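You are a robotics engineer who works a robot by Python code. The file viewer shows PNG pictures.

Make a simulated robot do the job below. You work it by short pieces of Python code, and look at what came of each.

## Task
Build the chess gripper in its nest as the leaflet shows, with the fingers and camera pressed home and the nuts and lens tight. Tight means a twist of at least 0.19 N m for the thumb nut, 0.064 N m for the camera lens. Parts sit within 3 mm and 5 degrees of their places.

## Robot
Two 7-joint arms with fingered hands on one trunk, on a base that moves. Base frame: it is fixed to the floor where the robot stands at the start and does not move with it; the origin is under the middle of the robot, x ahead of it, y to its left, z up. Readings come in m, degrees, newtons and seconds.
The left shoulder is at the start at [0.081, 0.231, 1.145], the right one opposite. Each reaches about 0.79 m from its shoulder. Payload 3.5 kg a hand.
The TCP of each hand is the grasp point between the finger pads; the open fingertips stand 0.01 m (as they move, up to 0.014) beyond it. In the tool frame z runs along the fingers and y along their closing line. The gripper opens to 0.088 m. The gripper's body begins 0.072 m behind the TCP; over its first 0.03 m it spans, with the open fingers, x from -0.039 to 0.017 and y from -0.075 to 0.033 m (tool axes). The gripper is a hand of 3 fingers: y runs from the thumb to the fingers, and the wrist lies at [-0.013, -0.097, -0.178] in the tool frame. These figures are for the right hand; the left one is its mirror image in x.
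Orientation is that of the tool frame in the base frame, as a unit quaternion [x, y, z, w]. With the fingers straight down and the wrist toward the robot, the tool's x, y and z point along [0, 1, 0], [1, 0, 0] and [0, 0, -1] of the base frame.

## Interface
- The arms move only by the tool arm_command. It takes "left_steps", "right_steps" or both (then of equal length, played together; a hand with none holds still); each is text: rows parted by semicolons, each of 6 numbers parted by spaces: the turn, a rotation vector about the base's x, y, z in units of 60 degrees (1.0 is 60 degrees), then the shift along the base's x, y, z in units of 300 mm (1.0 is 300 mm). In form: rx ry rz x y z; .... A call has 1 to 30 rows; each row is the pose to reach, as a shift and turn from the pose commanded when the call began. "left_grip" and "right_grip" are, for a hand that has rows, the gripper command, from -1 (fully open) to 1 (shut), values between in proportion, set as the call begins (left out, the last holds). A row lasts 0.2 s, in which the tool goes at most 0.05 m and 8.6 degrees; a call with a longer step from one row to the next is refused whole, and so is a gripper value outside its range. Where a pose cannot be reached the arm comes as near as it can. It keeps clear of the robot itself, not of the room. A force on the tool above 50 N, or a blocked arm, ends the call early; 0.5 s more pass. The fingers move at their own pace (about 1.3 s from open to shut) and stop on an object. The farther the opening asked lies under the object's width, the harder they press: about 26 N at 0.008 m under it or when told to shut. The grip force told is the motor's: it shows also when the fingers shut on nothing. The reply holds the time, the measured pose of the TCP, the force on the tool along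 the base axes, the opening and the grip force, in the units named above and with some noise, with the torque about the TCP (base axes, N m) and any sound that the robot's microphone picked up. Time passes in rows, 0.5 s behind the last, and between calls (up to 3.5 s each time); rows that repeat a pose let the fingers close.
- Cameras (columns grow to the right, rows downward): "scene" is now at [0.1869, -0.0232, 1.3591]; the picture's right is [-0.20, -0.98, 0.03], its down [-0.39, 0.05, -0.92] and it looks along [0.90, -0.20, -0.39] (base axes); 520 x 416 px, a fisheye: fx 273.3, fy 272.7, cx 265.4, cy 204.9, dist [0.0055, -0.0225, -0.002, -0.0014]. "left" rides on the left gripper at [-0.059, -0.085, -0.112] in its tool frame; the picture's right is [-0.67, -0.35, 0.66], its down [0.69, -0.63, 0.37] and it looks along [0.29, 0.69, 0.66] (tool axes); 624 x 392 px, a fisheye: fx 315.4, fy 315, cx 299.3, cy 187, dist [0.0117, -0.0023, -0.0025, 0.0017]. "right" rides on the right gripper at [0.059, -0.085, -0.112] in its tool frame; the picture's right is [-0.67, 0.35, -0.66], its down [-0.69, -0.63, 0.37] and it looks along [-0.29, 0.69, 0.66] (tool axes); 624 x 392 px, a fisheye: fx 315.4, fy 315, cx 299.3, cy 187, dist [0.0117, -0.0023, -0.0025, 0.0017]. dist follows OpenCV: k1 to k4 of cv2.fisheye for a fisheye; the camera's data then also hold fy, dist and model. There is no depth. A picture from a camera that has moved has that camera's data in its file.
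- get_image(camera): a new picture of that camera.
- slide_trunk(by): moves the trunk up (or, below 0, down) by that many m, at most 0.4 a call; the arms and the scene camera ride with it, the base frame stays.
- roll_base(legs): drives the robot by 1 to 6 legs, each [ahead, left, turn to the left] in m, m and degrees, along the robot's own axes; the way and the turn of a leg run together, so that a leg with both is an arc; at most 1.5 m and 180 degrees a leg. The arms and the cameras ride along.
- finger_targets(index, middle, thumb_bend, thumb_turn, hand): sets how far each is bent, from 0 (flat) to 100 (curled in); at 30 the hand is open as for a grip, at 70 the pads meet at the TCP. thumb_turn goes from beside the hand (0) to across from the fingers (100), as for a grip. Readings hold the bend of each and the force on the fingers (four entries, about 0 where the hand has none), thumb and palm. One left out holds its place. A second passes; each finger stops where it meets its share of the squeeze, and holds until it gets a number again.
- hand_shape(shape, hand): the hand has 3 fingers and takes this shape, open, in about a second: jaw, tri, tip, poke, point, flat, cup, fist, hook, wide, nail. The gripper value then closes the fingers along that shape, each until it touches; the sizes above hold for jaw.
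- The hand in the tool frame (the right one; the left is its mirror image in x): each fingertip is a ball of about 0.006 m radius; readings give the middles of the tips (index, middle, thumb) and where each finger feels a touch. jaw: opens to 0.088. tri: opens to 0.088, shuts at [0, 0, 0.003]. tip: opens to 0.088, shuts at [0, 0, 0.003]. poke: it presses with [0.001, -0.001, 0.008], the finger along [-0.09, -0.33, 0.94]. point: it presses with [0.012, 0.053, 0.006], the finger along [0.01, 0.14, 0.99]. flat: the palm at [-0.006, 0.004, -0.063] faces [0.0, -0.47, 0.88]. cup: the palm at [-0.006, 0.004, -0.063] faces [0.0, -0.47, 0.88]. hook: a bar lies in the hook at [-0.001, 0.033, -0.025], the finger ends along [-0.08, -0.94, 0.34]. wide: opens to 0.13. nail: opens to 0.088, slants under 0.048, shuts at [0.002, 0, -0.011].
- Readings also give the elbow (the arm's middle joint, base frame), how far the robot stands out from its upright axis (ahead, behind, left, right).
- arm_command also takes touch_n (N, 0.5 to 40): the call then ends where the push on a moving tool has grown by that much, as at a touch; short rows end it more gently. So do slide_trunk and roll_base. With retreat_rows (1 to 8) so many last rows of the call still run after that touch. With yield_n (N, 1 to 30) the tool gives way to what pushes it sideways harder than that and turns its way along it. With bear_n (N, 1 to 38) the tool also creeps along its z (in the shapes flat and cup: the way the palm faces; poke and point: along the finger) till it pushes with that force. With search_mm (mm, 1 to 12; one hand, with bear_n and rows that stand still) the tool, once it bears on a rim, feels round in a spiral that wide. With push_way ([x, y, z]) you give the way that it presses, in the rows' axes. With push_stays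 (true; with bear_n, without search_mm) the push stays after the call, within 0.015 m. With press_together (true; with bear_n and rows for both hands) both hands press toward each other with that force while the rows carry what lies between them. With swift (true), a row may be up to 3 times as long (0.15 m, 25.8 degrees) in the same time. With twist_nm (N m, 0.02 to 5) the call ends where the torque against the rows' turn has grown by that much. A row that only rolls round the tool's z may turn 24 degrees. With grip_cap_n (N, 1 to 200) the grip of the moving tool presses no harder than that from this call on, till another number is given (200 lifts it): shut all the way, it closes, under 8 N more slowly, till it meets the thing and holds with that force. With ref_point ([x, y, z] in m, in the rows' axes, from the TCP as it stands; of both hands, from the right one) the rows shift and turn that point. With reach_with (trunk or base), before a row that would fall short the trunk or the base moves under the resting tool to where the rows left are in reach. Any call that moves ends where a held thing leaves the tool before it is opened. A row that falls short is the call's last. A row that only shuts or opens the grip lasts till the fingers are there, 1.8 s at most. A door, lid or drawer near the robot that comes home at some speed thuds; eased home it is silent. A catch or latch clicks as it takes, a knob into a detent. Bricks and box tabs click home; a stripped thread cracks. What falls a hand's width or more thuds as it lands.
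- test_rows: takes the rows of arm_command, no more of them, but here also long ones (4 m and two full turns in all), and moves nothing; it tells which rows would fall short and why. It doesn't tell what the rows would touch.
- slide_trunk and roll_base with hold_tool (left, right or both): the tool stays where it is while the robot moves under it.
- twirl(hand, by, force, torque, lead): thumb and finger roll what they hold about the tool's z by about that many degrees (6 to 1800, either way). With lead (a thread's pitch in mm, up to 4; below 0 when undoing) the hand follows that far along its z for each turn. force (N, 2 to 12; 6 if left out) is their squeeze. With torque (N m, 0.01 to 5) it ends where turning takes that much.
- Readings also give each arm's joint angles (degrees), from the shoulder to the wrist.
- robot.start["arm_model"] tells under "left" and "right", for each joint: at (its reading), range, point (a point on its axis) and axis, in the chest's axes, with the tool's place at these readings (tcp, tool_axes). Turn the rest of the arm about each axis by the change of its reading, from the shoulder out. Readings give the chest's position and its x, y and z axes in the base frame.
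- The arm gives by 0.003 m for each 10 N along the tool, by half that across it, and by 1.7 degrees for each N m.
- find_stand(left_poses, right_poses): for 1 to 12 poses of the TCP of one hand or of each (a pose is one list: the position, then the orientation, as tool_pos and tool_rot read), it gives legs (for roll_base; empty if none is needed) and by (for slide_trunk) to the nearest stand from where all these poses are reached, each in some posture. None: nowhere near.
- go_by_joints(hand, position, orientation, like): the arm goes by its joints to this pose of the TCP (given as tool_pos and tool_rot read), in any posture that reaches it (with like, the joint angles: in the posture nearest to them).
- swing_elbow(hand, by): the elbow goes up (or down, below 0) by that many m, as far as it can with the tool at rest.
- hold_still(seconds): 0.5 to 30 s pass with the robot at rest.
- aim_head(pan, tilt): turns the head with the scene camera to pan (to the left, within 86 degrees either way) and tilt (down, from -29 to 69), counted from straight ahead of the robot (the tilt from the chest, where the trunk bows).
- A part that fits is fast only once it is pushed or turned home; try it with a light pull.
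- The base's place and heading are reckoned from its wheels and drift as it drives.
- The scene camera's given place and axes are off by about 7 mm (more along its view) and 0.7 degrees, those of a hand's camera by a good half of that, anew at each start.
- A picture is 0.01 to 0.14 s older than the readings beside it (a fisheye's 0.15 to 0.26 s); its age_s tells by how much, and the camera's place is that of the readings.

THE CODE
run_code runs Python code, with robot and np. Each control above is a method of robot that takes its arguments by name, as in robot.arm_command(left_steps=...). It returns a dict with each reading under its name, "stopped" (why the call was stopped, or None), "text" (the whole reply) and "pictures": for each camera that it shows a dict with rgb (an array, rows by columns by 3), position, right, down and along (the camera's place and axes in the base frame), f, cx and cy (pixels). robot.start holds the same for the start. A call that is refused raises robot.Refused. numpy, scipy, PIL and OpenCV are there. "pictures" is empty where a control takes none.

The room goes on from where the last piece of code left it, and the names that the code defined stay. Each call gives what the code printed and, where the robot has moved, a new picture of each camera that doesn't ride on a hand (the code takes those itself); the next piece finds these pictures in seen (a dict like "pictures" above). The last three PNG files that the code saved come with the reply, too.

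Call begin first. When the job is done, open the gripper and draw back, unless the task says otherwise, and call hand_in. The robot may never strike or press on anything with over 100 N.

Request:
begin()

```text
The code runs in /workdir/runs/start0.
time_s: 0.0
left_tool_pos: [0.4668, -0.0201, 1.1829]
left_tool_rot: [0.706, 0.708, 0.0, -0.001]
left_contact_force: [-0.2, -0.3, -0.4]
left_moment: [-0.01, -0.01, -0.05]
left_gripper_width: 0.0879
left_finger_force: 0.1
left_shape: jaw
left_bend: [30.0, 30.0, 30.0, 97.0]
left_finger forces: [0.0, 0.1, 0.0, 0.0, 0.0, 0.1]
left_fingertips: [[-0.0055, 0.0493, 0.0014], [0.0087, 0.0508, 0.0029], [-0.0004, -0.0503, 0.0012]]
left_joint angles: [131.6, 43.3, -75.7, 97.6, 125.5, -111.0, 119.6]
left_elbow: [0.3207, 0.2757, 1.3235]
right_tool_pos: [0.322, -0.4585, 1.1537]
right_tool_rot: [0.707, 0.708, 0.0, -0.001]
right_contact_force: [-0.3, -0.2, -0.2]
right_moment: [0.03, -0.01, -0.02]
right_gripper_width: 0.0874
right_finger_force: 0.1
right_shape: jaw
right_bend: [30.0, 30.0, 30.0, 97.0]
right_finger forces: [0.1, 0.0, 0.1, 0.1, 0.0, 0.1]
right_fingertips: [[0.0053, 0.05, 0.002], [-0.0093, 0.0499, 0.003], [0.0001, -0.0505, 0.0008]]
right_joint angles: [-38.2, 86.7, 88.8, 116.4, 137.7, -111.3, 55.2]
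right_elbow: [0.008, -0.5347, 1.1583]
trunk travel left (down, up): [-0.2, 0.255]
robot x, y, heading: [-0.0012, 0.0018, -0.4]
stands out: [0.531, 0.23, 0.326, 0.604]
chest position: [0.0251, -0.0011, 1.1214]
chest axes: [[0.9849, 0.0003, -0.1731], [0.0, 1.0, 0.0016], [0.1731, -0.0016, 0.9849]]
head pan, tilt: [-11.9, 13.3]
at 0 s; pictures: scene
```

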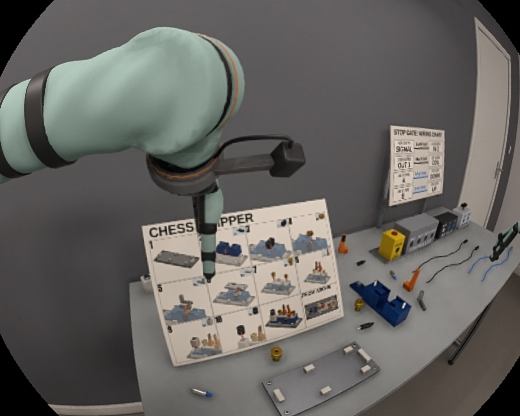

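```python
import numpy as np, cv2, json
from PIL import Image
print(robot.start.keys())
for k,v in robot.start.items():
    if k not in('pictures','text'): print(k,v)
def save(p,name,scale=2):
    im=Image.fromarray(p['rgb']); im=im.resize((im.width*scale,im.height*scale),Image.LANCZOS); im.save(name)
for c in ['scene','left','right']:
    r=robot.get_image(camera=c)
    print(r.keys())
    p=r['pictures'][c]
    print({k:v for k,v in p.items() if k!='rgb'})
    save(p,c+'.png')
```

```text
dict_keys(['stopped', 'text', 'time_s', 'left_tool_pos', 'left_tool_rot', 'left_contact_force', 'left_moment', 'left_gripper_width', 'left_finger_force', 'left_shape', 'left_bend', 'left_finger forces', 'left_fingertips', 'left_joint angles', 'left_elbow', 'right_tool_pos', 'right_tool_rot', 'right_contact_force', 'right_moment', 'right_gripper_width', 'right_finger_force', 'right_shape', 'right_bend', 'right_finger forces', 'right_fingertips', 'right_joint angles', 'right_elbow', 'trunk travel left (down, up)', 'robot x, y, heading', 'stands out', 'chest position', 'chest axes', 'head pan, tilt', 'pictures', 'arm_model'])
stopped None
time_s 0.0
left_tool_pos [0.4668, -0.0201, 1.1829]
left_tool_rot [0.706, 0.708, 0.0, -0.001]
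left_contact_force [-0.2, -0.3, -0.4]
left_moment [-0.01, -0.01, -0.05]
left_gripper_width 0.0879
left_finger_force 0.1
left_shape jaw
left_bend [30.0, 30.0, 30.0, 97.0]
left_finger forces [0.0, 0.1, 0.0, 0.0, 0.0, 0.1]
left_fingertips [[-0.0055, 0.0493, 0.0014], [0.0087, 0.0508, 0.0029], [-0.0004, -0.0503, 0.0012]]
left_joint angles [131.6, 43.3, -75.7, 97.6, 125.5, -111.0, 119.6]
left_elbow [0.3207, 0.2757, 1.3235]
right_tool_pos [0.322, -0.4585, 1.1537]
right_tool_rot [0.707, 0.708, 0.0, -0.001]
right_contact_force [-0.3, -0.2, -0.2]
right_moment [0.03, -0.01, -0.02]
right_gripper_width 0.0874
right_finger_force 0.1
right_shape jaw
right_bend [30.0, 30.0, 30.0, 97.0]
right_finger forces [0.1, 0.0, 0.1, 0.1, 0.0, 0.1]
right_fingertips [[0.0053, 0.05, 0.002], [-0.0093, 0.0499, 0.003], [0.0001, -0.0505, 0.0008]]
right_joint angles [-38.2, 86.7, 88.8, 116.4, 137.7, -111.3, 55.2]
right_elbow [0.008, -0.5347, 1.1583]
trunk travel left (down, up) [-0.2, 0.255]
robot x, y, heading [-0.0012, 0.0018, -0.4]
stands out [0.531, 0.23, 0.326, 0.604]
chest position [0.0251, -0.0011, 1.1214]
chest axes [[0.9849, 0.0003, -0.1731], [0.0, 1.0, 0.0016], [0.1731, -0.0016, 0.9849]]
head pan, tilt [-11.9, 13.3]
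arm_model {'left': {'at': [131.62, 43.3, -75.67, 97.59, 125.51, -111.02, 119.58], 'range': [[-66.0, 170.0], [-23.0, 147.0], [-147.0, 147.0], [2.0, 144.0], [-164.0, 164.0], [-164.0, 164.0], [-172.0, 172.0]], 'point': [[0.0373, 0.1748, 0.0006], [0.0521, 0.2325, 0.0322], [0.1126, 0.2546, 0.0955], [0.2582, 0.2783, 0.2488], [0.2838, 0.1908, 0.2786], [0.2962, -0.0022, 0.2976], [0.3364, -0.0023, 0.2601]], 'axis': [[0.0004, -0.9558, -0.294], [-0.6659, -0.2196, 0.713], [-0.6697, -0.2452, -0.701], [0.7266, -0.021, -0.6868], [-0.0638, 0.9932, -0.0979], [-0.8796, 0.4263, -0.2112], [-0.7317, 0.0013, 0.6816]], 'slides': [False, False, False, False, False, False, False], 'tcp': [0.4226, -0.0153, 0.1394], 'tool_axes': [[-0.0007, 1.0, -0.0026], [0.9847, 0.0011, 0.1742], [0.1742, -0.0025, -0.9847]]}, 'right': {'at': [-38.19, 86.7, 88.81, 116.45, 137.65, -111.3, 55.23], 'range': [[-66.0, 170.0], [-23.0, 147.0], [-147.0, 147.0], [2.0, 144.0], [-164.0, 164.0], [-164.0, 164.0], [-172.0, 172.0]], 'point': [[0.0372, -0.1712, 0.0011], [0.0248, -0.2373, 0.0053], [0.0052, -0.3255, 0.0066], [-0.0233, -0.5347, 0.0328], [0.0362, -0.5315, 0.108], [0.1582, -0.4678, 0.2452], [0.1985, -0.4678, 0.2077]], 'axis': [[-0.001, -0.9549, 0.2971], [-0.7873, 0.1839, 0.5885], [-0.2167, -0.9761, 0.0151], [-0.7751, 0.1815, 0.6052], [0.6279, 0.3278, 0.7059], [0.8511, -0.493, 0.1804], [0.7316, -0.001, -0.6818]], 'slides': [False, False, False, False, False, False, False], 'tcp': [0.2846, -0.4553, 0.087], 'tool_axes': [[-0.0005, 1.0, -0.002], [0.9848, 0.0009, 0.174], [0.174, -0.0019, -0.9848]]}}
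dict_keys(['stopped', 'text', 'taken', 'pictures'])
{'position': array([ 0.1869, -0.0232,  1.3591]), 'right': array([-0.2037, -0.9784,  0.0342]), 'down': array([-0.3903,  0.0491, -0.9194]), 'along': array([ 0.8979, -0.2006, -0.3919]), 'f': 273.3, 'cx': 265.4, 'cy': 204.9, 'fy': 272.7, 'dist': array([ 0.0055, -0.0225, -0.002 , -0.0014]), 'model': 'fisheye', 'age_s': 0.176}
dict_keys(['stopped', 'text', 'taken', 'pictures'])
{'position': array([ 0.3819, -0.0767,  1.2971]), 'right': array([-0.3505, -0.6698, -0.6547]), 'down': array([-0.6308,  0.6854, -0.3636]), 'along': array([ 0.6923,  0.2856, -0.6628]), 'f': 315.4, 'cx': 299.3, 'cy': 187.0, 'fy': 315.0, 'dist': array([ 0.0117, -0.0023, -0.0025,  0.0017]), 'model': 'fisheye', 'age_s': 0.166}
dict_keys(['stopped', 'text', 'taken', 'pictures'])
{'position': array([ 0.2366, -0.4004,  1.2678]), 'right': array([ 0.3501, -0.6704,  0.6542]), 'down': array([-0.629 , -0.6858, -0.3661]), 'along': array([ 0.6941, -0.2833, -0.6617]), 'f': 315.4, 'cx': 299.3, 'cy': 187.0, 'fy': 315.0, 'dist': array([ 0.0117, -0.0023, -0.0025,  0.0017]), 'model': 'fisheye', 'age_s': 0.179}
at 0 s; pictures: scene.png, left.png, right.png
```

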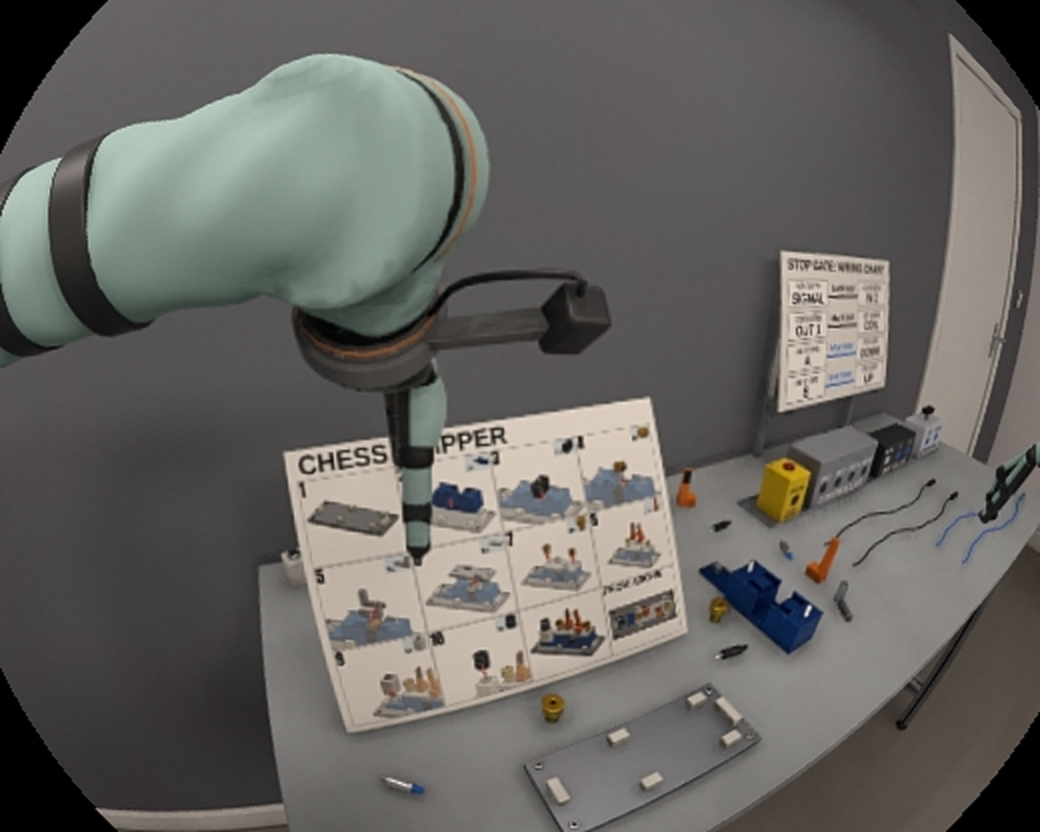

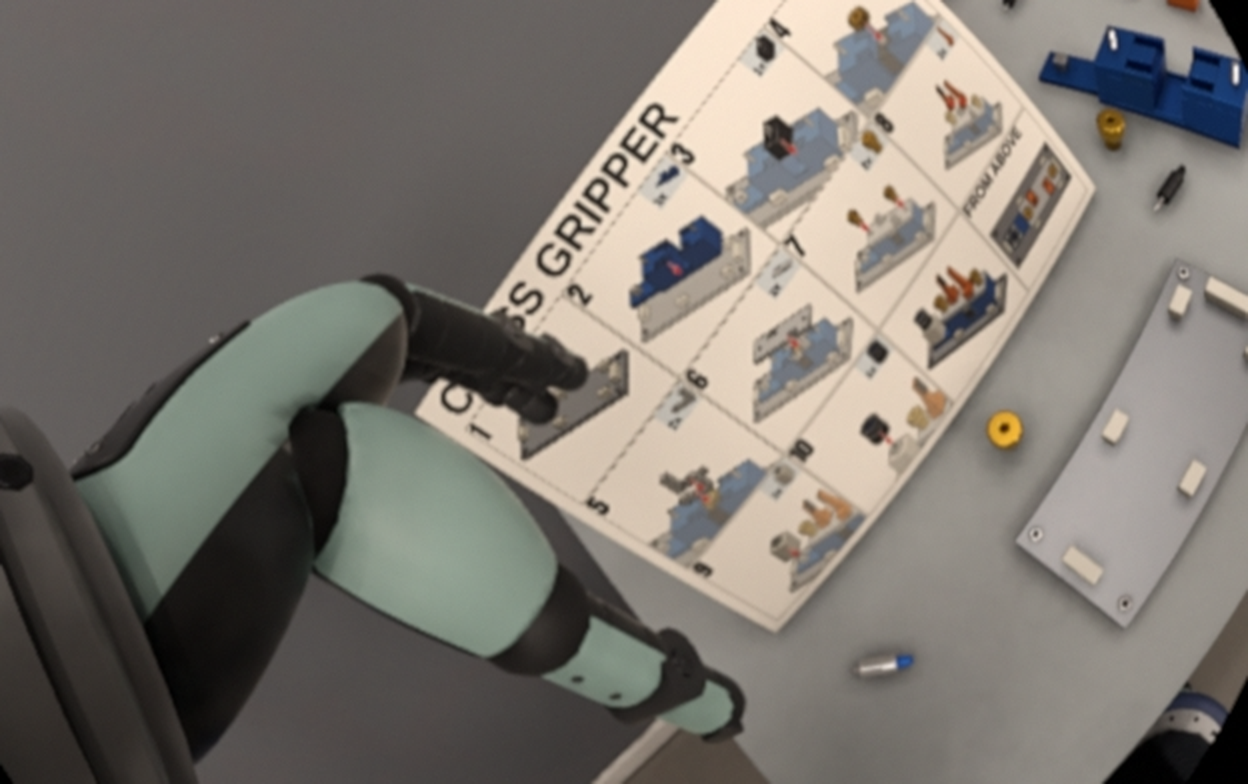

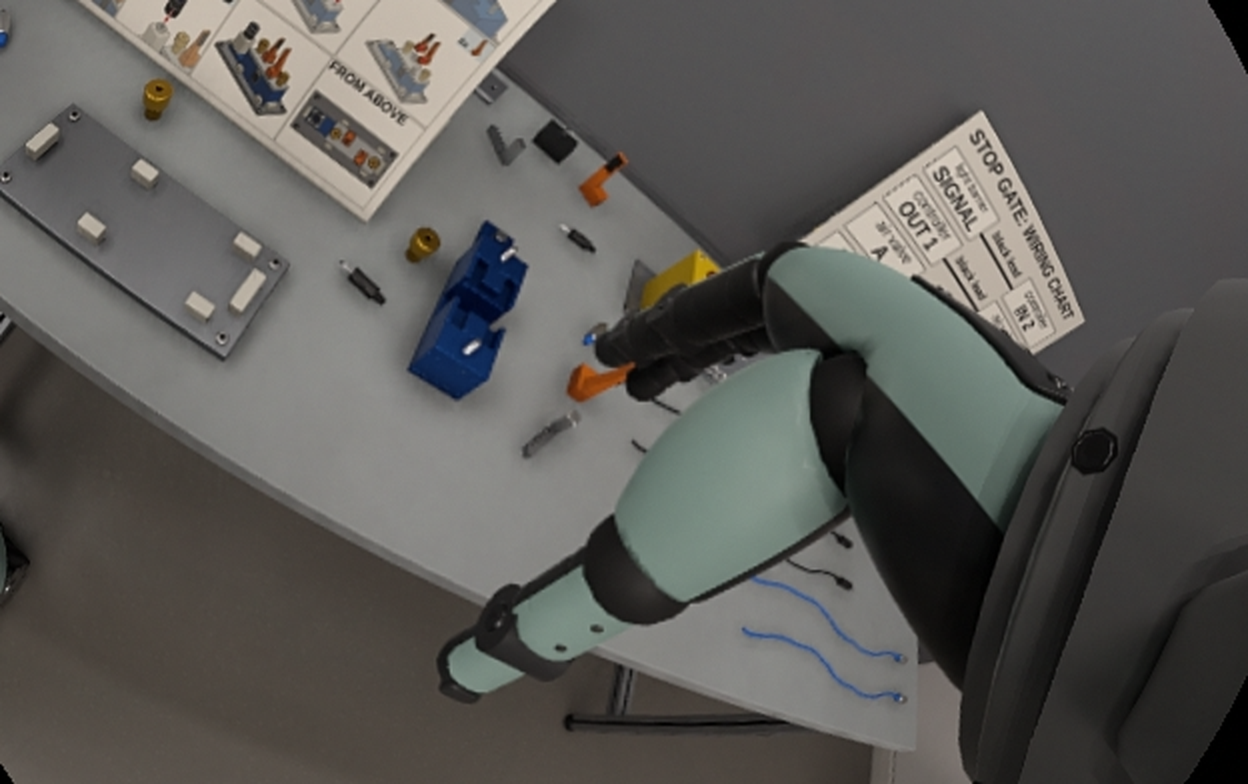

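```python
import numpy as np, cv2, json
from PIL import Image, ImageDraw
from scipy.spatial.transform import Rotation as Ro
np.set_printoptions(precision=4,suppress=True,linewidth=160)
def pic(c):
    return robot.get_image(camera=c)['pictures'][c]
def Rc(p): 
    M=np.stack([p['right'],p['down'],p['along']],1)
    u,s,vt=np.linalg.svd(M); return u@vt
def Kc(p): return np.array([[p['f'],0,p['cx']],[0,p['fy'],p['cy']],[0,0,1.]])
def ray(p,u,v):
    x=(u-p['cx'])/p['f']; y=(v-p['cy'])/p['fy']; rd=np.hypot(x,y); k=p['dist']; t=rd
    for i in range(20):
        f=t*(1+k[0]*t**2+k[1]*t**4+k[2]*t**6+k[3]*t**8)-rd
        t-=f/(1+3*k[0]*t**2+5*k[1]*t**4+7*k[2]*t**6+9*k[3]*t**8)
    d=np.array([np.sin(t)*x/max(rd,1e-9),np.sin(t)*y/max(rd,1e-9),np.cos(t)])
    return Rc(p)@d
def proj(p,P):
    P=np.asarray(P,float); d=(P-p['position'])@Rc(p)
    r=np.hypot(d[...,0],d[...,1]); t=np.arctan2(r,d[...,2]); k=p['dist']
    td=t*(1+k[0]*t**2+k[1]*t**4+k[2]*t**6+k[3]*t**8); s=td/np.maximum(r,1e-12)
    return np.stack([p['cx']+p['f']*s*d[...,0],p['cy']+p['fy']*s*d[...,1]],-1)
def onz(p,u,v,z):
    d=ray(p,u,v); return p['position']+d*(z-p['position'][2])/d[2]
def tri(obs):
    A=np.zeros((3,3));b=np.zeros(3)
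    for p,u,v in obs:
        d=ray(p,u,v);M=np.eye(3)-np.outer(d,d);A+=M;b+=M@p['position']
    X=np.linalg.solve(A,b)
    return X,[np.round(proj(p,X)-[u,v],1) for p,u,v in obs]
def warp(p,O,ex,ey,w,h,interp=cv2.INTER_CUBIC):
    gx,gy=np.meshgrid(np.arange(w),np.arange(h))
    P=np.asarray(O)+gx[...,None]*np.asarray(ex)+gy[...,None]*np.asarray(ey)
    uv=proj(p,P).astype(np.float32)
    return cv2.remap(p['rgb'],uv[...,0],uv[...,1],interp)
S0,L0,R0=pic('scene'),pic('left'),pic('right')
# nest corner screws
print(tri([(S0,539/2,766/2),(L0,1036/2,534/2),(R0,74/2,116/2)]))
print(tri([(S0,709/2,690/2),(L0,1184/2,272/2),(R0,276/2,264/2)]))
print(tri([(S0,574/2,825/2),(L0,1125/2,603/2),(R0,6/2,177/2)]))
print(tri([(S0,752/2,738/2),(R0,222/2,338/2)]))
print('leaf',tri([(S0,688/2,634/2),(L0,1096/2,188/2),(R0,367/2,221/2)]))
print('leaf',tri([(S0,349/2,733/2),(L0,778/2,632/2)]))
print('leaf',tri([(S0,284/2,452/2),(L0,415/2,411/2)]))
print('nut',tri([(S0,553/2,702/2),(L0,1004/2,428/2),(R0,158/2,90/2)]))
```

```text
(array([ 0.4489, -0.1021,  0.8687]), [array([-0.4,  1.8]), array([ 0.4, -3.3]), array([-0.4, -1.2])])
(array([ 0.4937, -0.3047,  0.872 ]), [array([0.1, 2.3]), array([-0.4, -2.8]), array([ 0.5, -1.8])])
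(array([ 0.3759, -0.1185,  0.8693]), [array([-0.2,  1.8]), array([ 0.2, -3.7]), array([-0.7, -1.4])])
(array([ 0.419 , -0.322 ,  0.8745]), [array([0.2, 0.5]), array([ 0.6, -0.7])])
leaf (array([ 0.5908, -0.3225,  0.8653]), [array([-0.2,  1.7]), array([-0.3, -2. ]), array([ 0.4, -1. ])])
leaf (array([0.5033, 0.0772, 0.8842]), [array([-0.2, -0.1]), array([ 0.2, -0. ])])
leaf (array([0.6521, 0.1112, 1.1242]), [array([0.2, 0.4]), array([-0.7, -0.3])])
nut (array([ 0.5122, -0.1301,  0.8862]), [array([-0.2,  2.5]), array([-0., -3.]), array([ 0.5, -1.8])])
at 0 s; pictures: none, as the robot has not moved
```

```python
ST={}
def upd(r):
    for k,v in r.items():
        if k not in('pictures','text'): ST[k]=v
    return r
upd(robot.start)
def pos(h): return np.array(ST[h+'_tool_pos'],float)
def rot(h): return Ro.from_quat(ST[h+'_tool_rot'])
def brief(r,h):
    print(h,'t',r.get('time_s'),'pos',r[h+'_tool_pos'],'rot',r[h+'_tool_rot'],'F',r[h+'_contact_force'],'M',r[h+'_moment'],'w',r[h+'_gripper_width'],'ff',r[h+'_finger_force'],'stop',r['stopped'])
CAMP={'left':np.array([-0.059,-0.085,-0.112]),'right':np.array([0.059,-0.085,-0.112])}
def camR(h):
    p={'left':L0,'right':R0}[h]
    return Ro.from_quat(robot.start[h+'_tool_rot']).as_matrix().T@Rc(p)
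CAMR={h:camR(h) for h in('left','right')}
print(CAMR)
def rowstr(rows): return '; '.join(' '.join('%.5f'%x for x in r) for r in rows)
def mkrows(p0,r0,p1,r1,step=0.03,astep=6.,n=None):
    d=np.asarray(p1)-p0; rv=(r1*r0.inv()).as_rotvec(degrees=True)
    if n is None: n=int(max(1,np.ceil(np.linalg.norm(d)/step),np.ceil(np.linalg.norm(rv)/astep)))
    return [np.r_[rv*i/n/60,d*i/n/0.3] for i in range(1,n+1)]
def test(h,p1,r1=None):
    r1=rot(h) if r1 is None else r1
    rows=mkrows(pos(h),rot(h),p1,r1,0.045,8)
    if len(rows)>30: rows=mkrows(pos(h),rot(h),p1,r1,n=30)
    r=robot.test_rows(**{h+'_steps':rowstr(rows)})
    return r['text']
def lookpose(h,cam,target,up=(0,0,1),roll=0):
    z=np.asarray(target,float)-cam; z/=np.linalg.norm(z)
    x=np.cross(z,up); x/=np.linalg.norm(x); y=np.cross(z,x)
    C=np.stack([x,y,z],1)@Ro.from_euler('z',roll,degrees=True).as_matrix()
    T=C@CAMR[h].T
    return np.asarray(cam)-T@CAMP[h],Ro.from_matrix(T)
A=np.array([0.5033, 0.0772, 0.875]);B=np.array([0.5908, -0.3225,0.872]);C=np.array([0.6521, 0.1112, 1.1242])
ex=(B-A);ey=(A-C);print(np.linalg.norm(ex),np.linalg.norm(ey),ex@ey)
Image.fromarray(warp(L0,C-0.03*ex-0.03*ey,ex/1300,ey/920,1400,1000)).save('a.png')
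Image.fromarray(warp(S0,C-0.03*ex-0.03*ey,ex/1300,ey/920,1400,1000)).save('b.png')
print(robot.test_rows(left_steps='0 0 0 -0.1 0.5 0')['text'])
```

```text
{'left': array([[-0.6697,  0.6867,  0.2827],
       [-0.3514, -0.6284,  0.694 ],
       [ 0.6542,  0.3654,  0.6622]]), 'right': array([[-0.67  , -0.6854, -0.2852],
       [ 0.3482, -0.6294,  0.6946],
       [-0.6557,  0.3661,  0.6604]])}
0.4091764167202211 0.2922294988532131 0.001317399999999989
every row is in reach
left fingertips at the last pose, as now bent (base frame): [[0.485, 0.127, 1.183], [0.486, 0.141, 1.182], [0.386, 0.132, 1.184]]
at 0 s; pictures: scene, a.png, b.png
```

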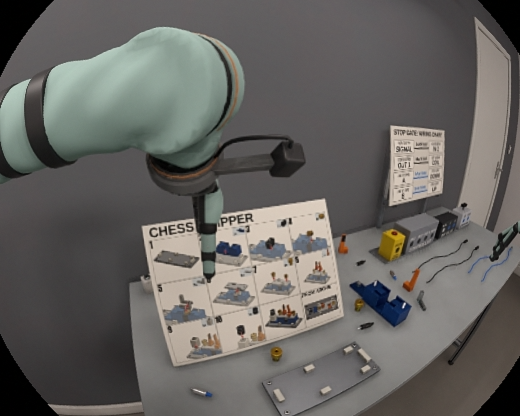

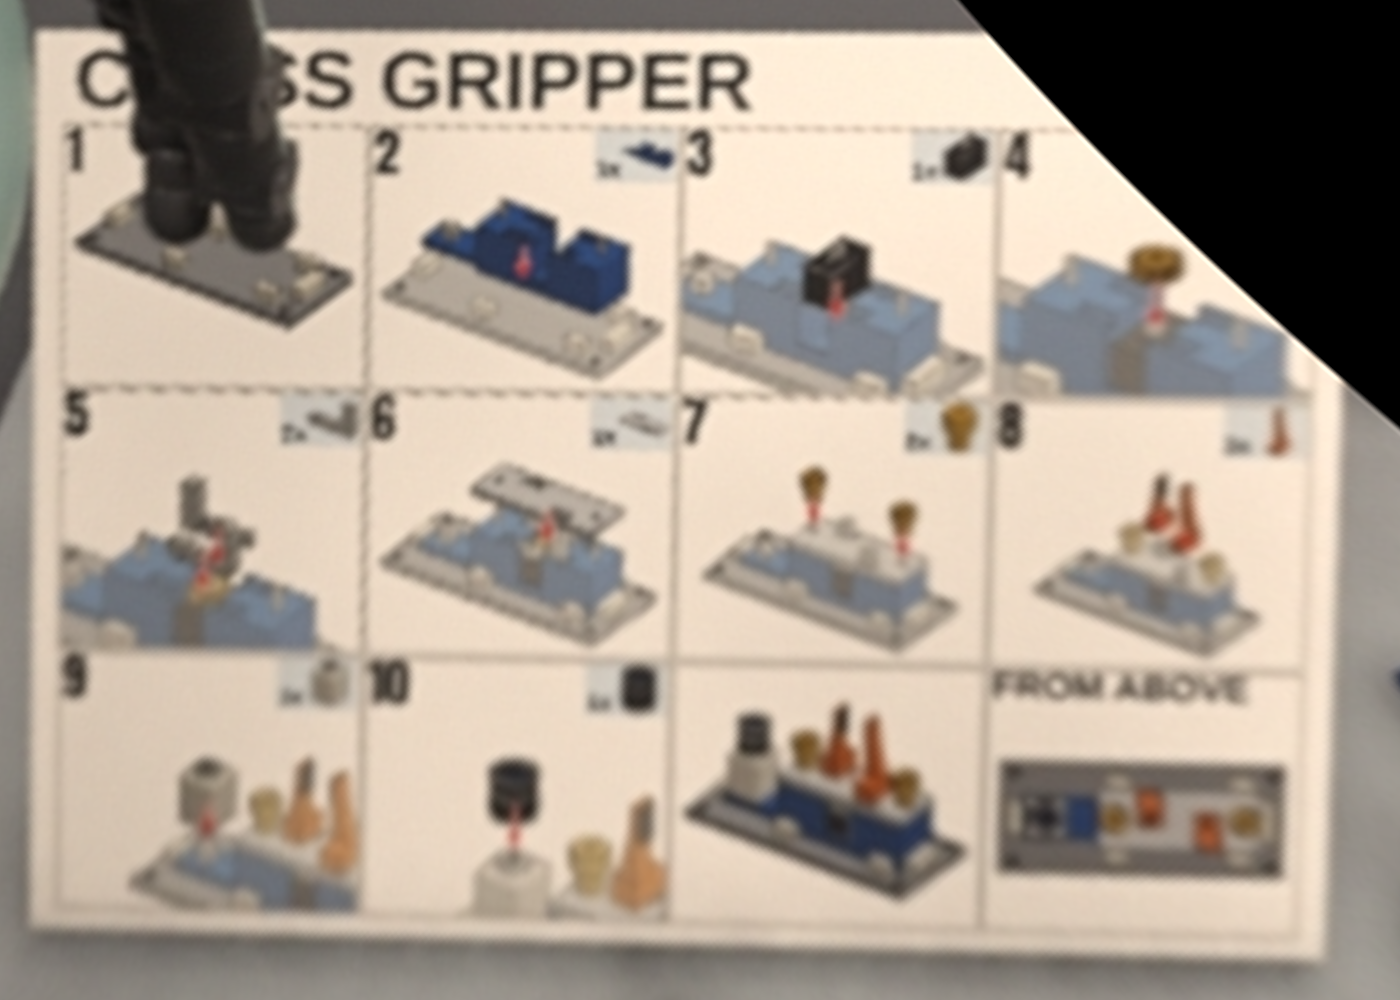

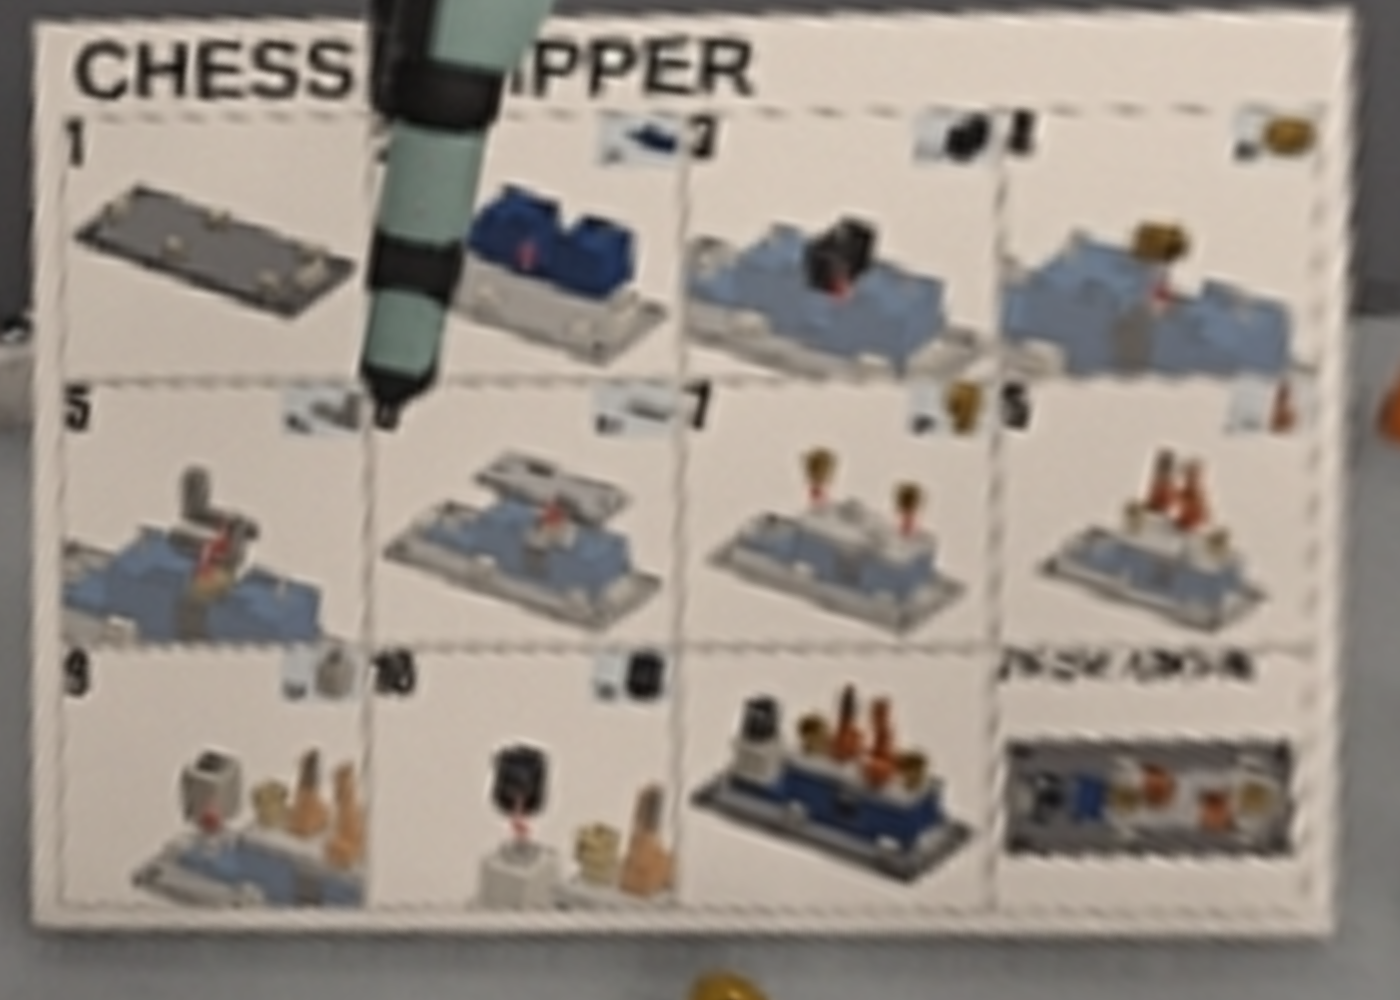

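```python
def arm(h,rows,**kw):
    a={h+'_steps':rowstr(rows)}
    if 'grip' in kw:
        g=kw.pop('grip')
        if g is not None: a[h+'_grip']=float(g)
    a.update(kw)
    return upd(robot.arm_command(**a))
def move(h,p1,r1=None,step=0.03,astep=6.,quiet=False,**kw):
    p1=np.asarray(p1,float)
    r1=rot(h) if r1 is None else r1
    rows=mkrows(pos(h),rot(h),p1,r1,step,astep)
    while len(rows)>30:
        r=arm(h,rows[:30],**kw)
        if r['stopped']: brief(r,h); return r
        rows=mkrows(pos(h),rot(h),p1,r1,step,astep)
    r=arm(h,rows,**kw)
    if not quiet or r['stopped']:
        brief(r,h); print('   err mm',np.round((pos(h)-p1)*1000,1),'deg',round(np.degrees((rot(h)*r1.inv()).magnitude()),2))
    return r
print(test('left',[0.38,0.28,1.2]))
r=move('left',[0.38,0.28,1.2]); print(r['text'])
r=upd(robot.slide_trunk(by=0.2)); print(r['text'])
r=upd(robot.aim_head(pan=-10,tilt=35))
S1=pic('scene'); save(S1,'a.png',3)
L1=pic('left'); save(L1,'b.png',2)
R1=pic('right'); save(R1,'c.png',2)
```

```text
every row is in reach
left fingertips at the last pose, as now bent (base frame): [[0.428, 0.277, 1.2], [0.429, 0.291, 1.199], [0.329, 0.282, 1.201]]
left t 3.3 pos [0.3782, 0.2814, 1.2035] rot [0.706, 0.708, 0.0, -0.001] F [-0.3, 0.1, -0.1] M [0.01, -0.02, 0.04] w 0.0879 ff 0.0 stop None
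   err mm [-1.8  1.4  3.5] deg 0.0
time_s: 3.3
left_tool_pos: [0.3782, 0.2814, 1.2035]
left_tool_rot: [0.706, 0.708, 0.0, -0.001]
left_contact_force: [-0.3, 0.1, -0.1]
left_moment: [0.01, -0.02, 0.04]
left_gripper_width: 0.0879
left_finger_force: 0.0
left_shape: jaw
left_bend: [30.0, 30.0, 30.0, 97.0]
left_finger forces: [0.0, 0.1, 0.1, 0.0, 0.0, 0.0]
left_fingertips: [[-0.0055, 0.0493, 0.0014], [0.0087, 0.0508, 0.0029], [-0.0004, -0.0503, 0.0012]]
left_joint angles: [124.4, 103.8, -66.4, 126.2, 140.1, -110.8, 89.2]
left_elbow: [0.1338, 0.5061, 1.2588]
right_tool_pos: [0.3228, -0.4588, 1.1557]
right_tool_rot: [0.707, 0.708, 0.0, -0.001]
right_contact_force: [-1.1, -0.1, -0.3]
right_moment: [0.04, 0.01, -0.05]
right_gripper_width: 0.0875
right_finger_force: 0.1
right_shape: jaw
right_bend: [30.0, 30.0, 30.0, 97.0]
right_finger forces: [0.0, 0.1, 0.0, 0.1, 0.0, 0.1]
right_fingertips: [[0.0053, 0.05, 0.002], [-0.0093, 0.0499, 0.003], [0.0001, -0.0505, 0.0008]]
right_joint angles: [-38.2, 86.8, 88.6, 116.2, 137.6, -111.2, 55.0]
right_elbow: [0.008, -0.5347, 1.1583]
left joints allow a turn about the tool's z of: [60.0, -60.0]
trunk travel left (down, up): [-0.2, 0.255]
robot x, y, heading: [-0.0012, 0.0018, -0.4]
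stands out: [0.443, 0.23, 0.576, 0.603]
chest position: [0.0235, 0.0009, 1.122]
chest axes: [[0.985, 0.0001, -0.1723], [-0.0001, 1.0, 0.0003], [0.1723, -0.0003, 0.985]]
head pan, tilt: [-11.9, 13.3]
time_s: 6.4
left_tool_pos: [0.3789, 0.2824, 1.4009]
left_tool_rot: [0.706, 0.708, 0.002, 0.001]
left_contact_force: [0.6, -0.1, 0.6]
left_moment: [0.01, 0.04, 0.0]
left_gripper_width: 0.0879
left_finger_force: 0.0
left_shape: jaw
left_bend: [30.0, 30.0, 30.0, 97.0]
left_finger forces: [0.0, 0.0, 0.1, 0.0, 0.0, 0.0]
left_fingertips: [[-0.0055, 0.0493, 0.0014], [0.0087, 0.0508, 0.0029], [-0.0004, -0.0503, 0.0012]]
left_joint angles: [96.7, 94.4, -52.9, 119.9, 131.7, -108.4, 86.3]
left_elbow: [0.1214, 0.5006, 1.4602]
right_tool_pos: [0.3224, -0.4579, 1.353]
right_tool_rot: [0.707, 0.707, 0.0, 0.001]
right_contact_force: [0.1, -0.1, -0.2]
right_moment: [0.01, 0.02, 0.06]
right_gripper_width: 0.0875
right_finger_force: 0.2
right_shape: jaw
right_bend: [30.0, 30.0, 30.0, 97.0]
right_finger forces: [0.0, 0.1, 0.0, 0.0, 0.0, 0.0]
right_fingertips: [[0.0053, 0.05, 0.002], [-0.0093, 0.0499, 0.003], [0.0001, -0.0505, 0.0008]]
right_joint angles: [-29.9, 94.0, 65.7, 111.4, 130.4, -104.1, 52.1]
right_elbow: [-0.0065, -0.5376, 1.3786]
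trunk travel left (down, up): [-0.4, 0.055]
robot x, y, heading: [-0.0012, 0.0018, -0.4]
stands out: [0.443, 0.23, 0.569, 0.604]
chest position: [-0.0264, -0.0016, 1.3263]
chest axes: [[1.0, 0.0, -0.0099], [0.0, 1.0, 0.0005], [0.0099, -0.0005, 1.0]]
head pan, tilt: [-11.9, 13.3]
at 8 s; pictures: scene, a.png, b.png, c.png
```

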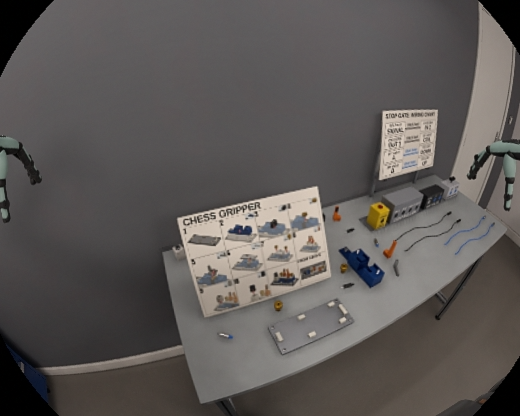

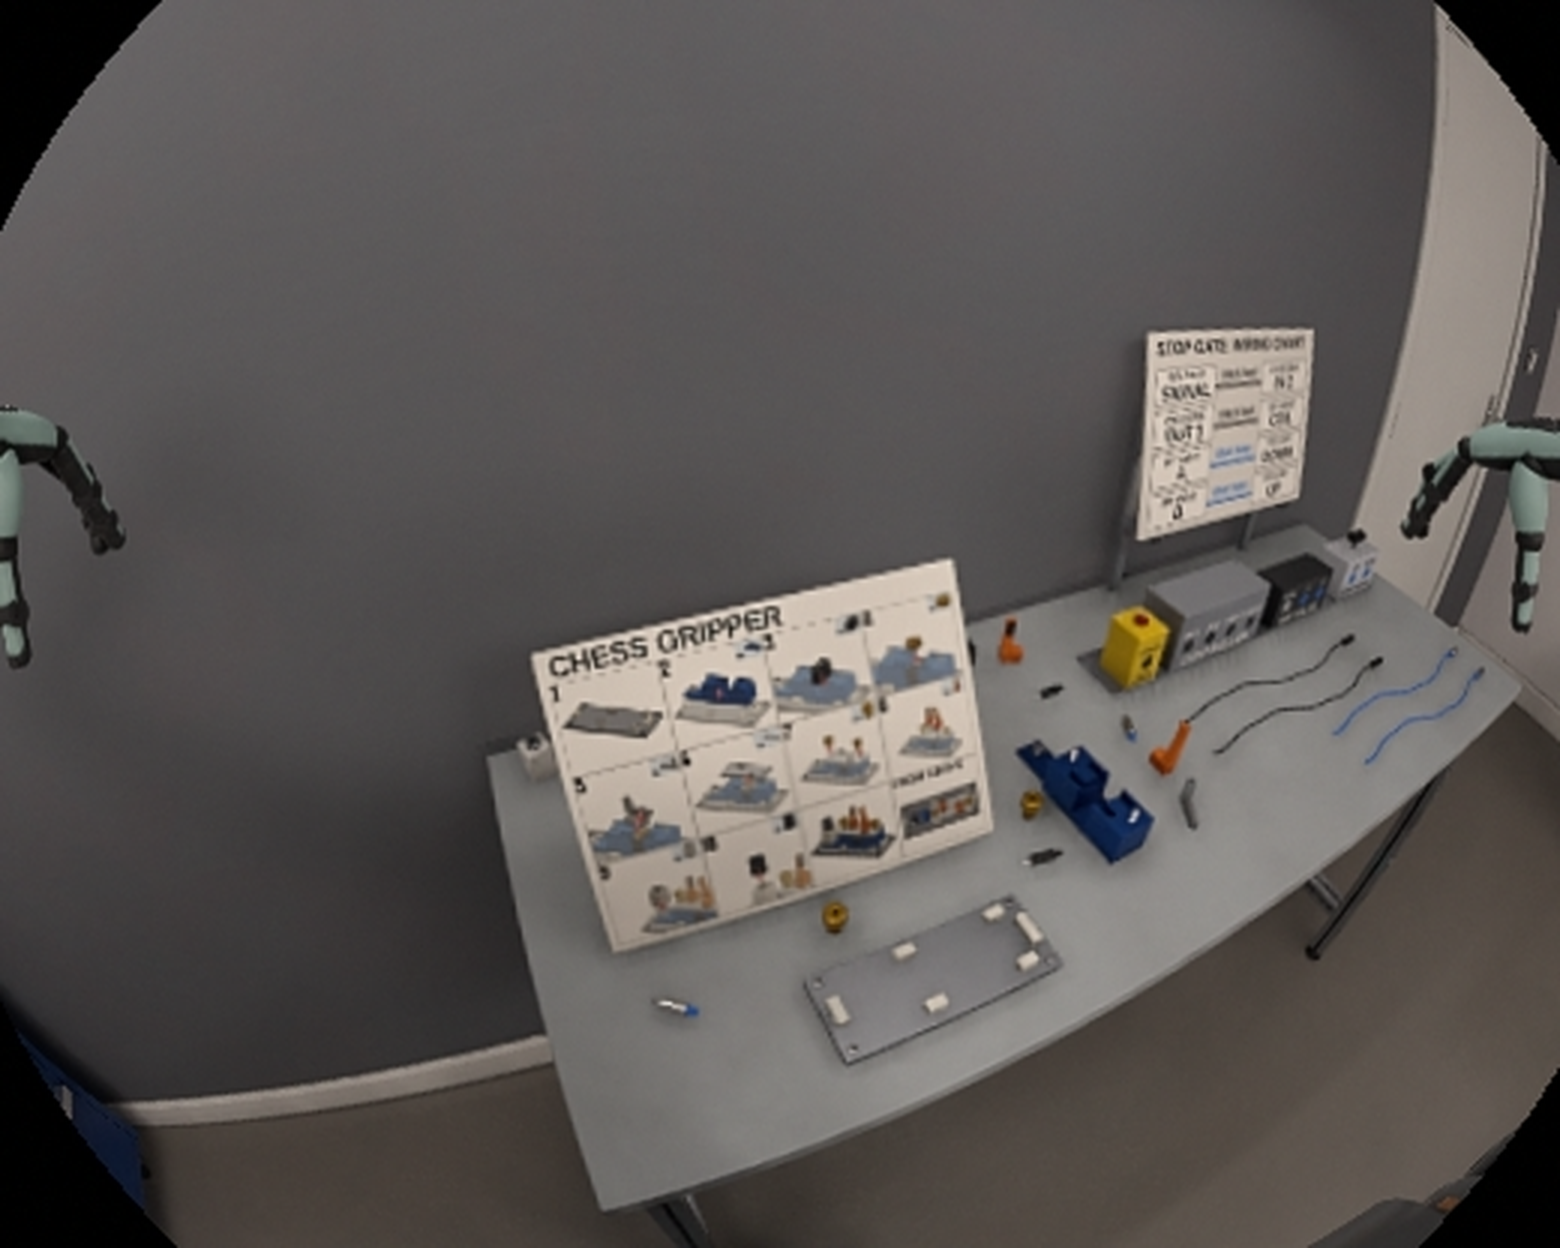

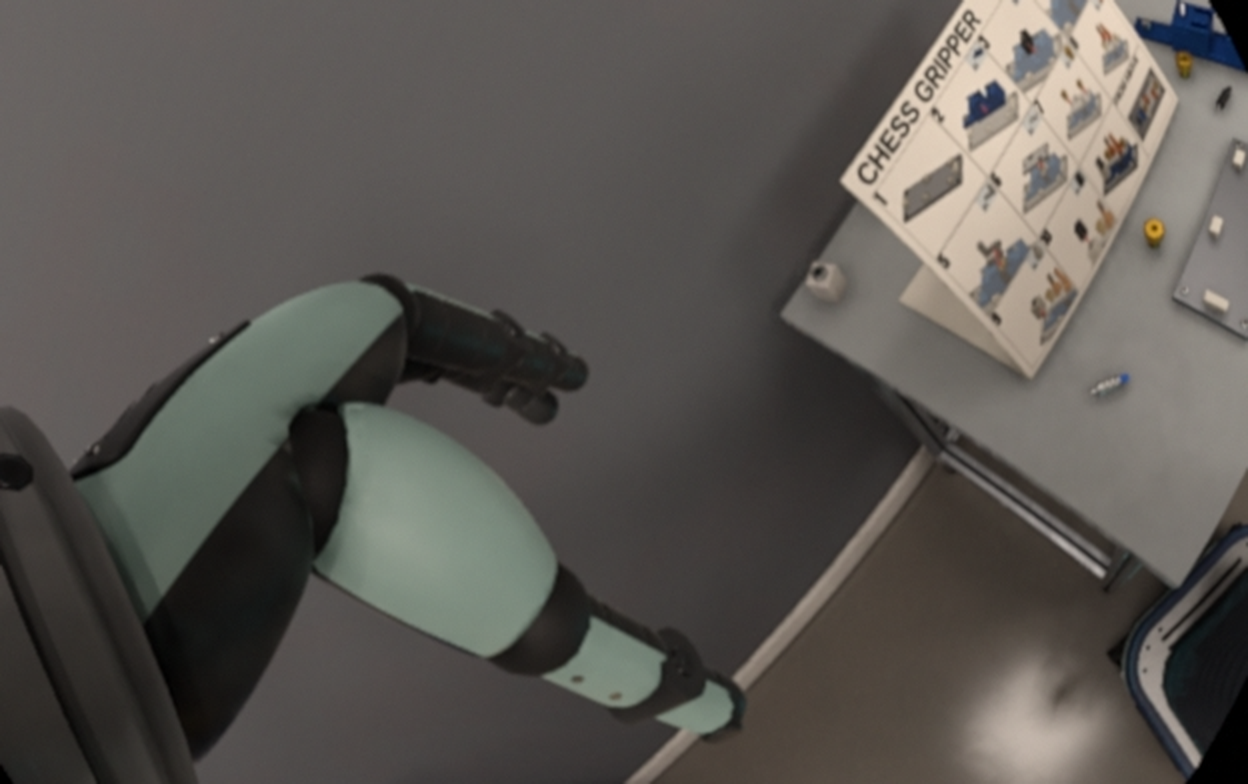

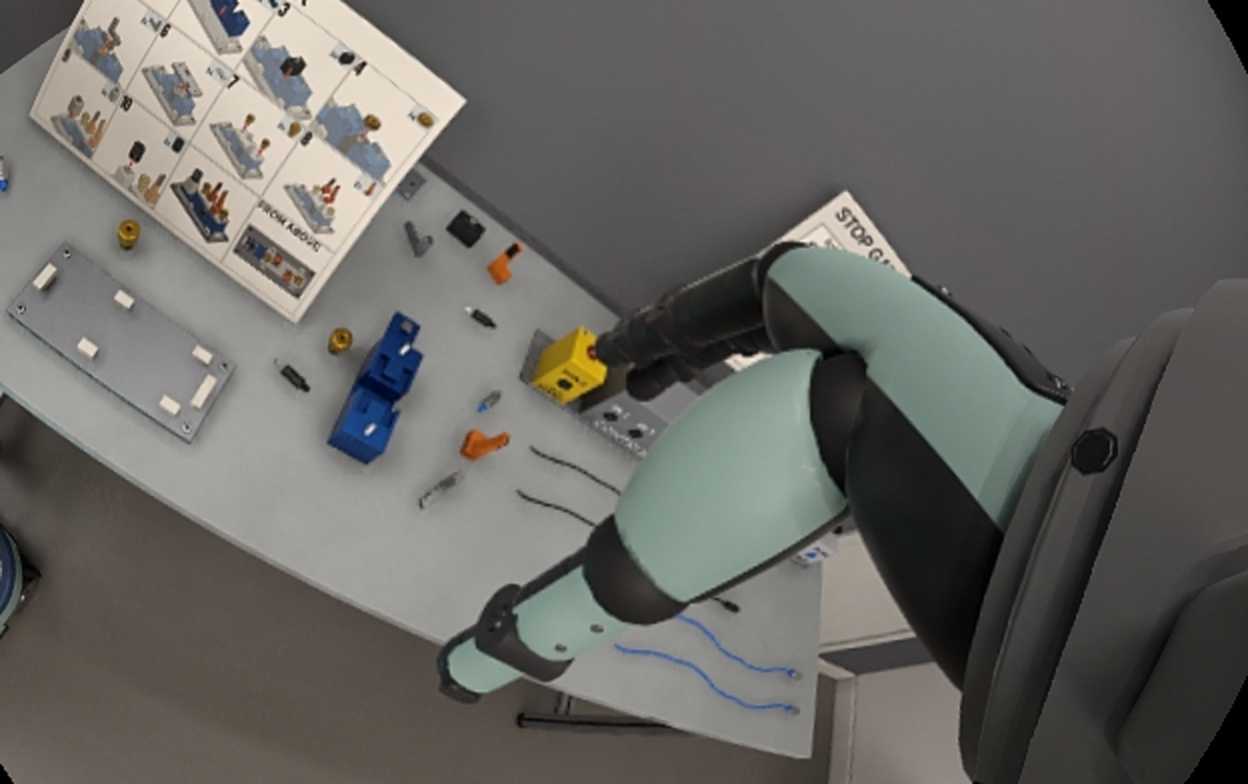

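```python
ZT=0.863
def top(p,x0,x1,y0,y1,z=None,res=0.001,grid=0.05,name=None):
    z=ZT if z is None else z
    w=int((y1-y0)/res);h=int((x1-x0)/res)
    im=Image.fromarray(warp(p,[x1,y1,z],[0,-res,0],[-res,0,0],w,h))
    if grid:
        d=ImageDraw.Draw(im,'RGBA')
        for x in np.arange(np.ceil(x0/grid)*grid,x1,grid):
            v=(x1-x)/res; d.line([0,v,w,v],fill=(255,0,0,60)); d.text((2,v-11),'%.3f'%x,fill=(255,255,0))
        for y in np.arange(np.ceil(y0/grid)*grid,y1,grid):
            u=(y1-y)/res; d.line([u,0,u,h],fill=(255,0,0,60)); d.text((u+2,2),'%.3f'%y,fill=(255,255,0))
    if name: im.save(name)
    return im
top(S1,0.15,1.15,-1.2,0.3,grid=0.1,name='a.png')
top(R1,0.15,1.15,-1.2,0.3,grid=0.1,name='b.png')
top(L1,0.15,1.15,-0.6,0.5,grid=0.1,name='c.png')
```

```text
at 8 s; pictures: a.png, b.png, c.png
```

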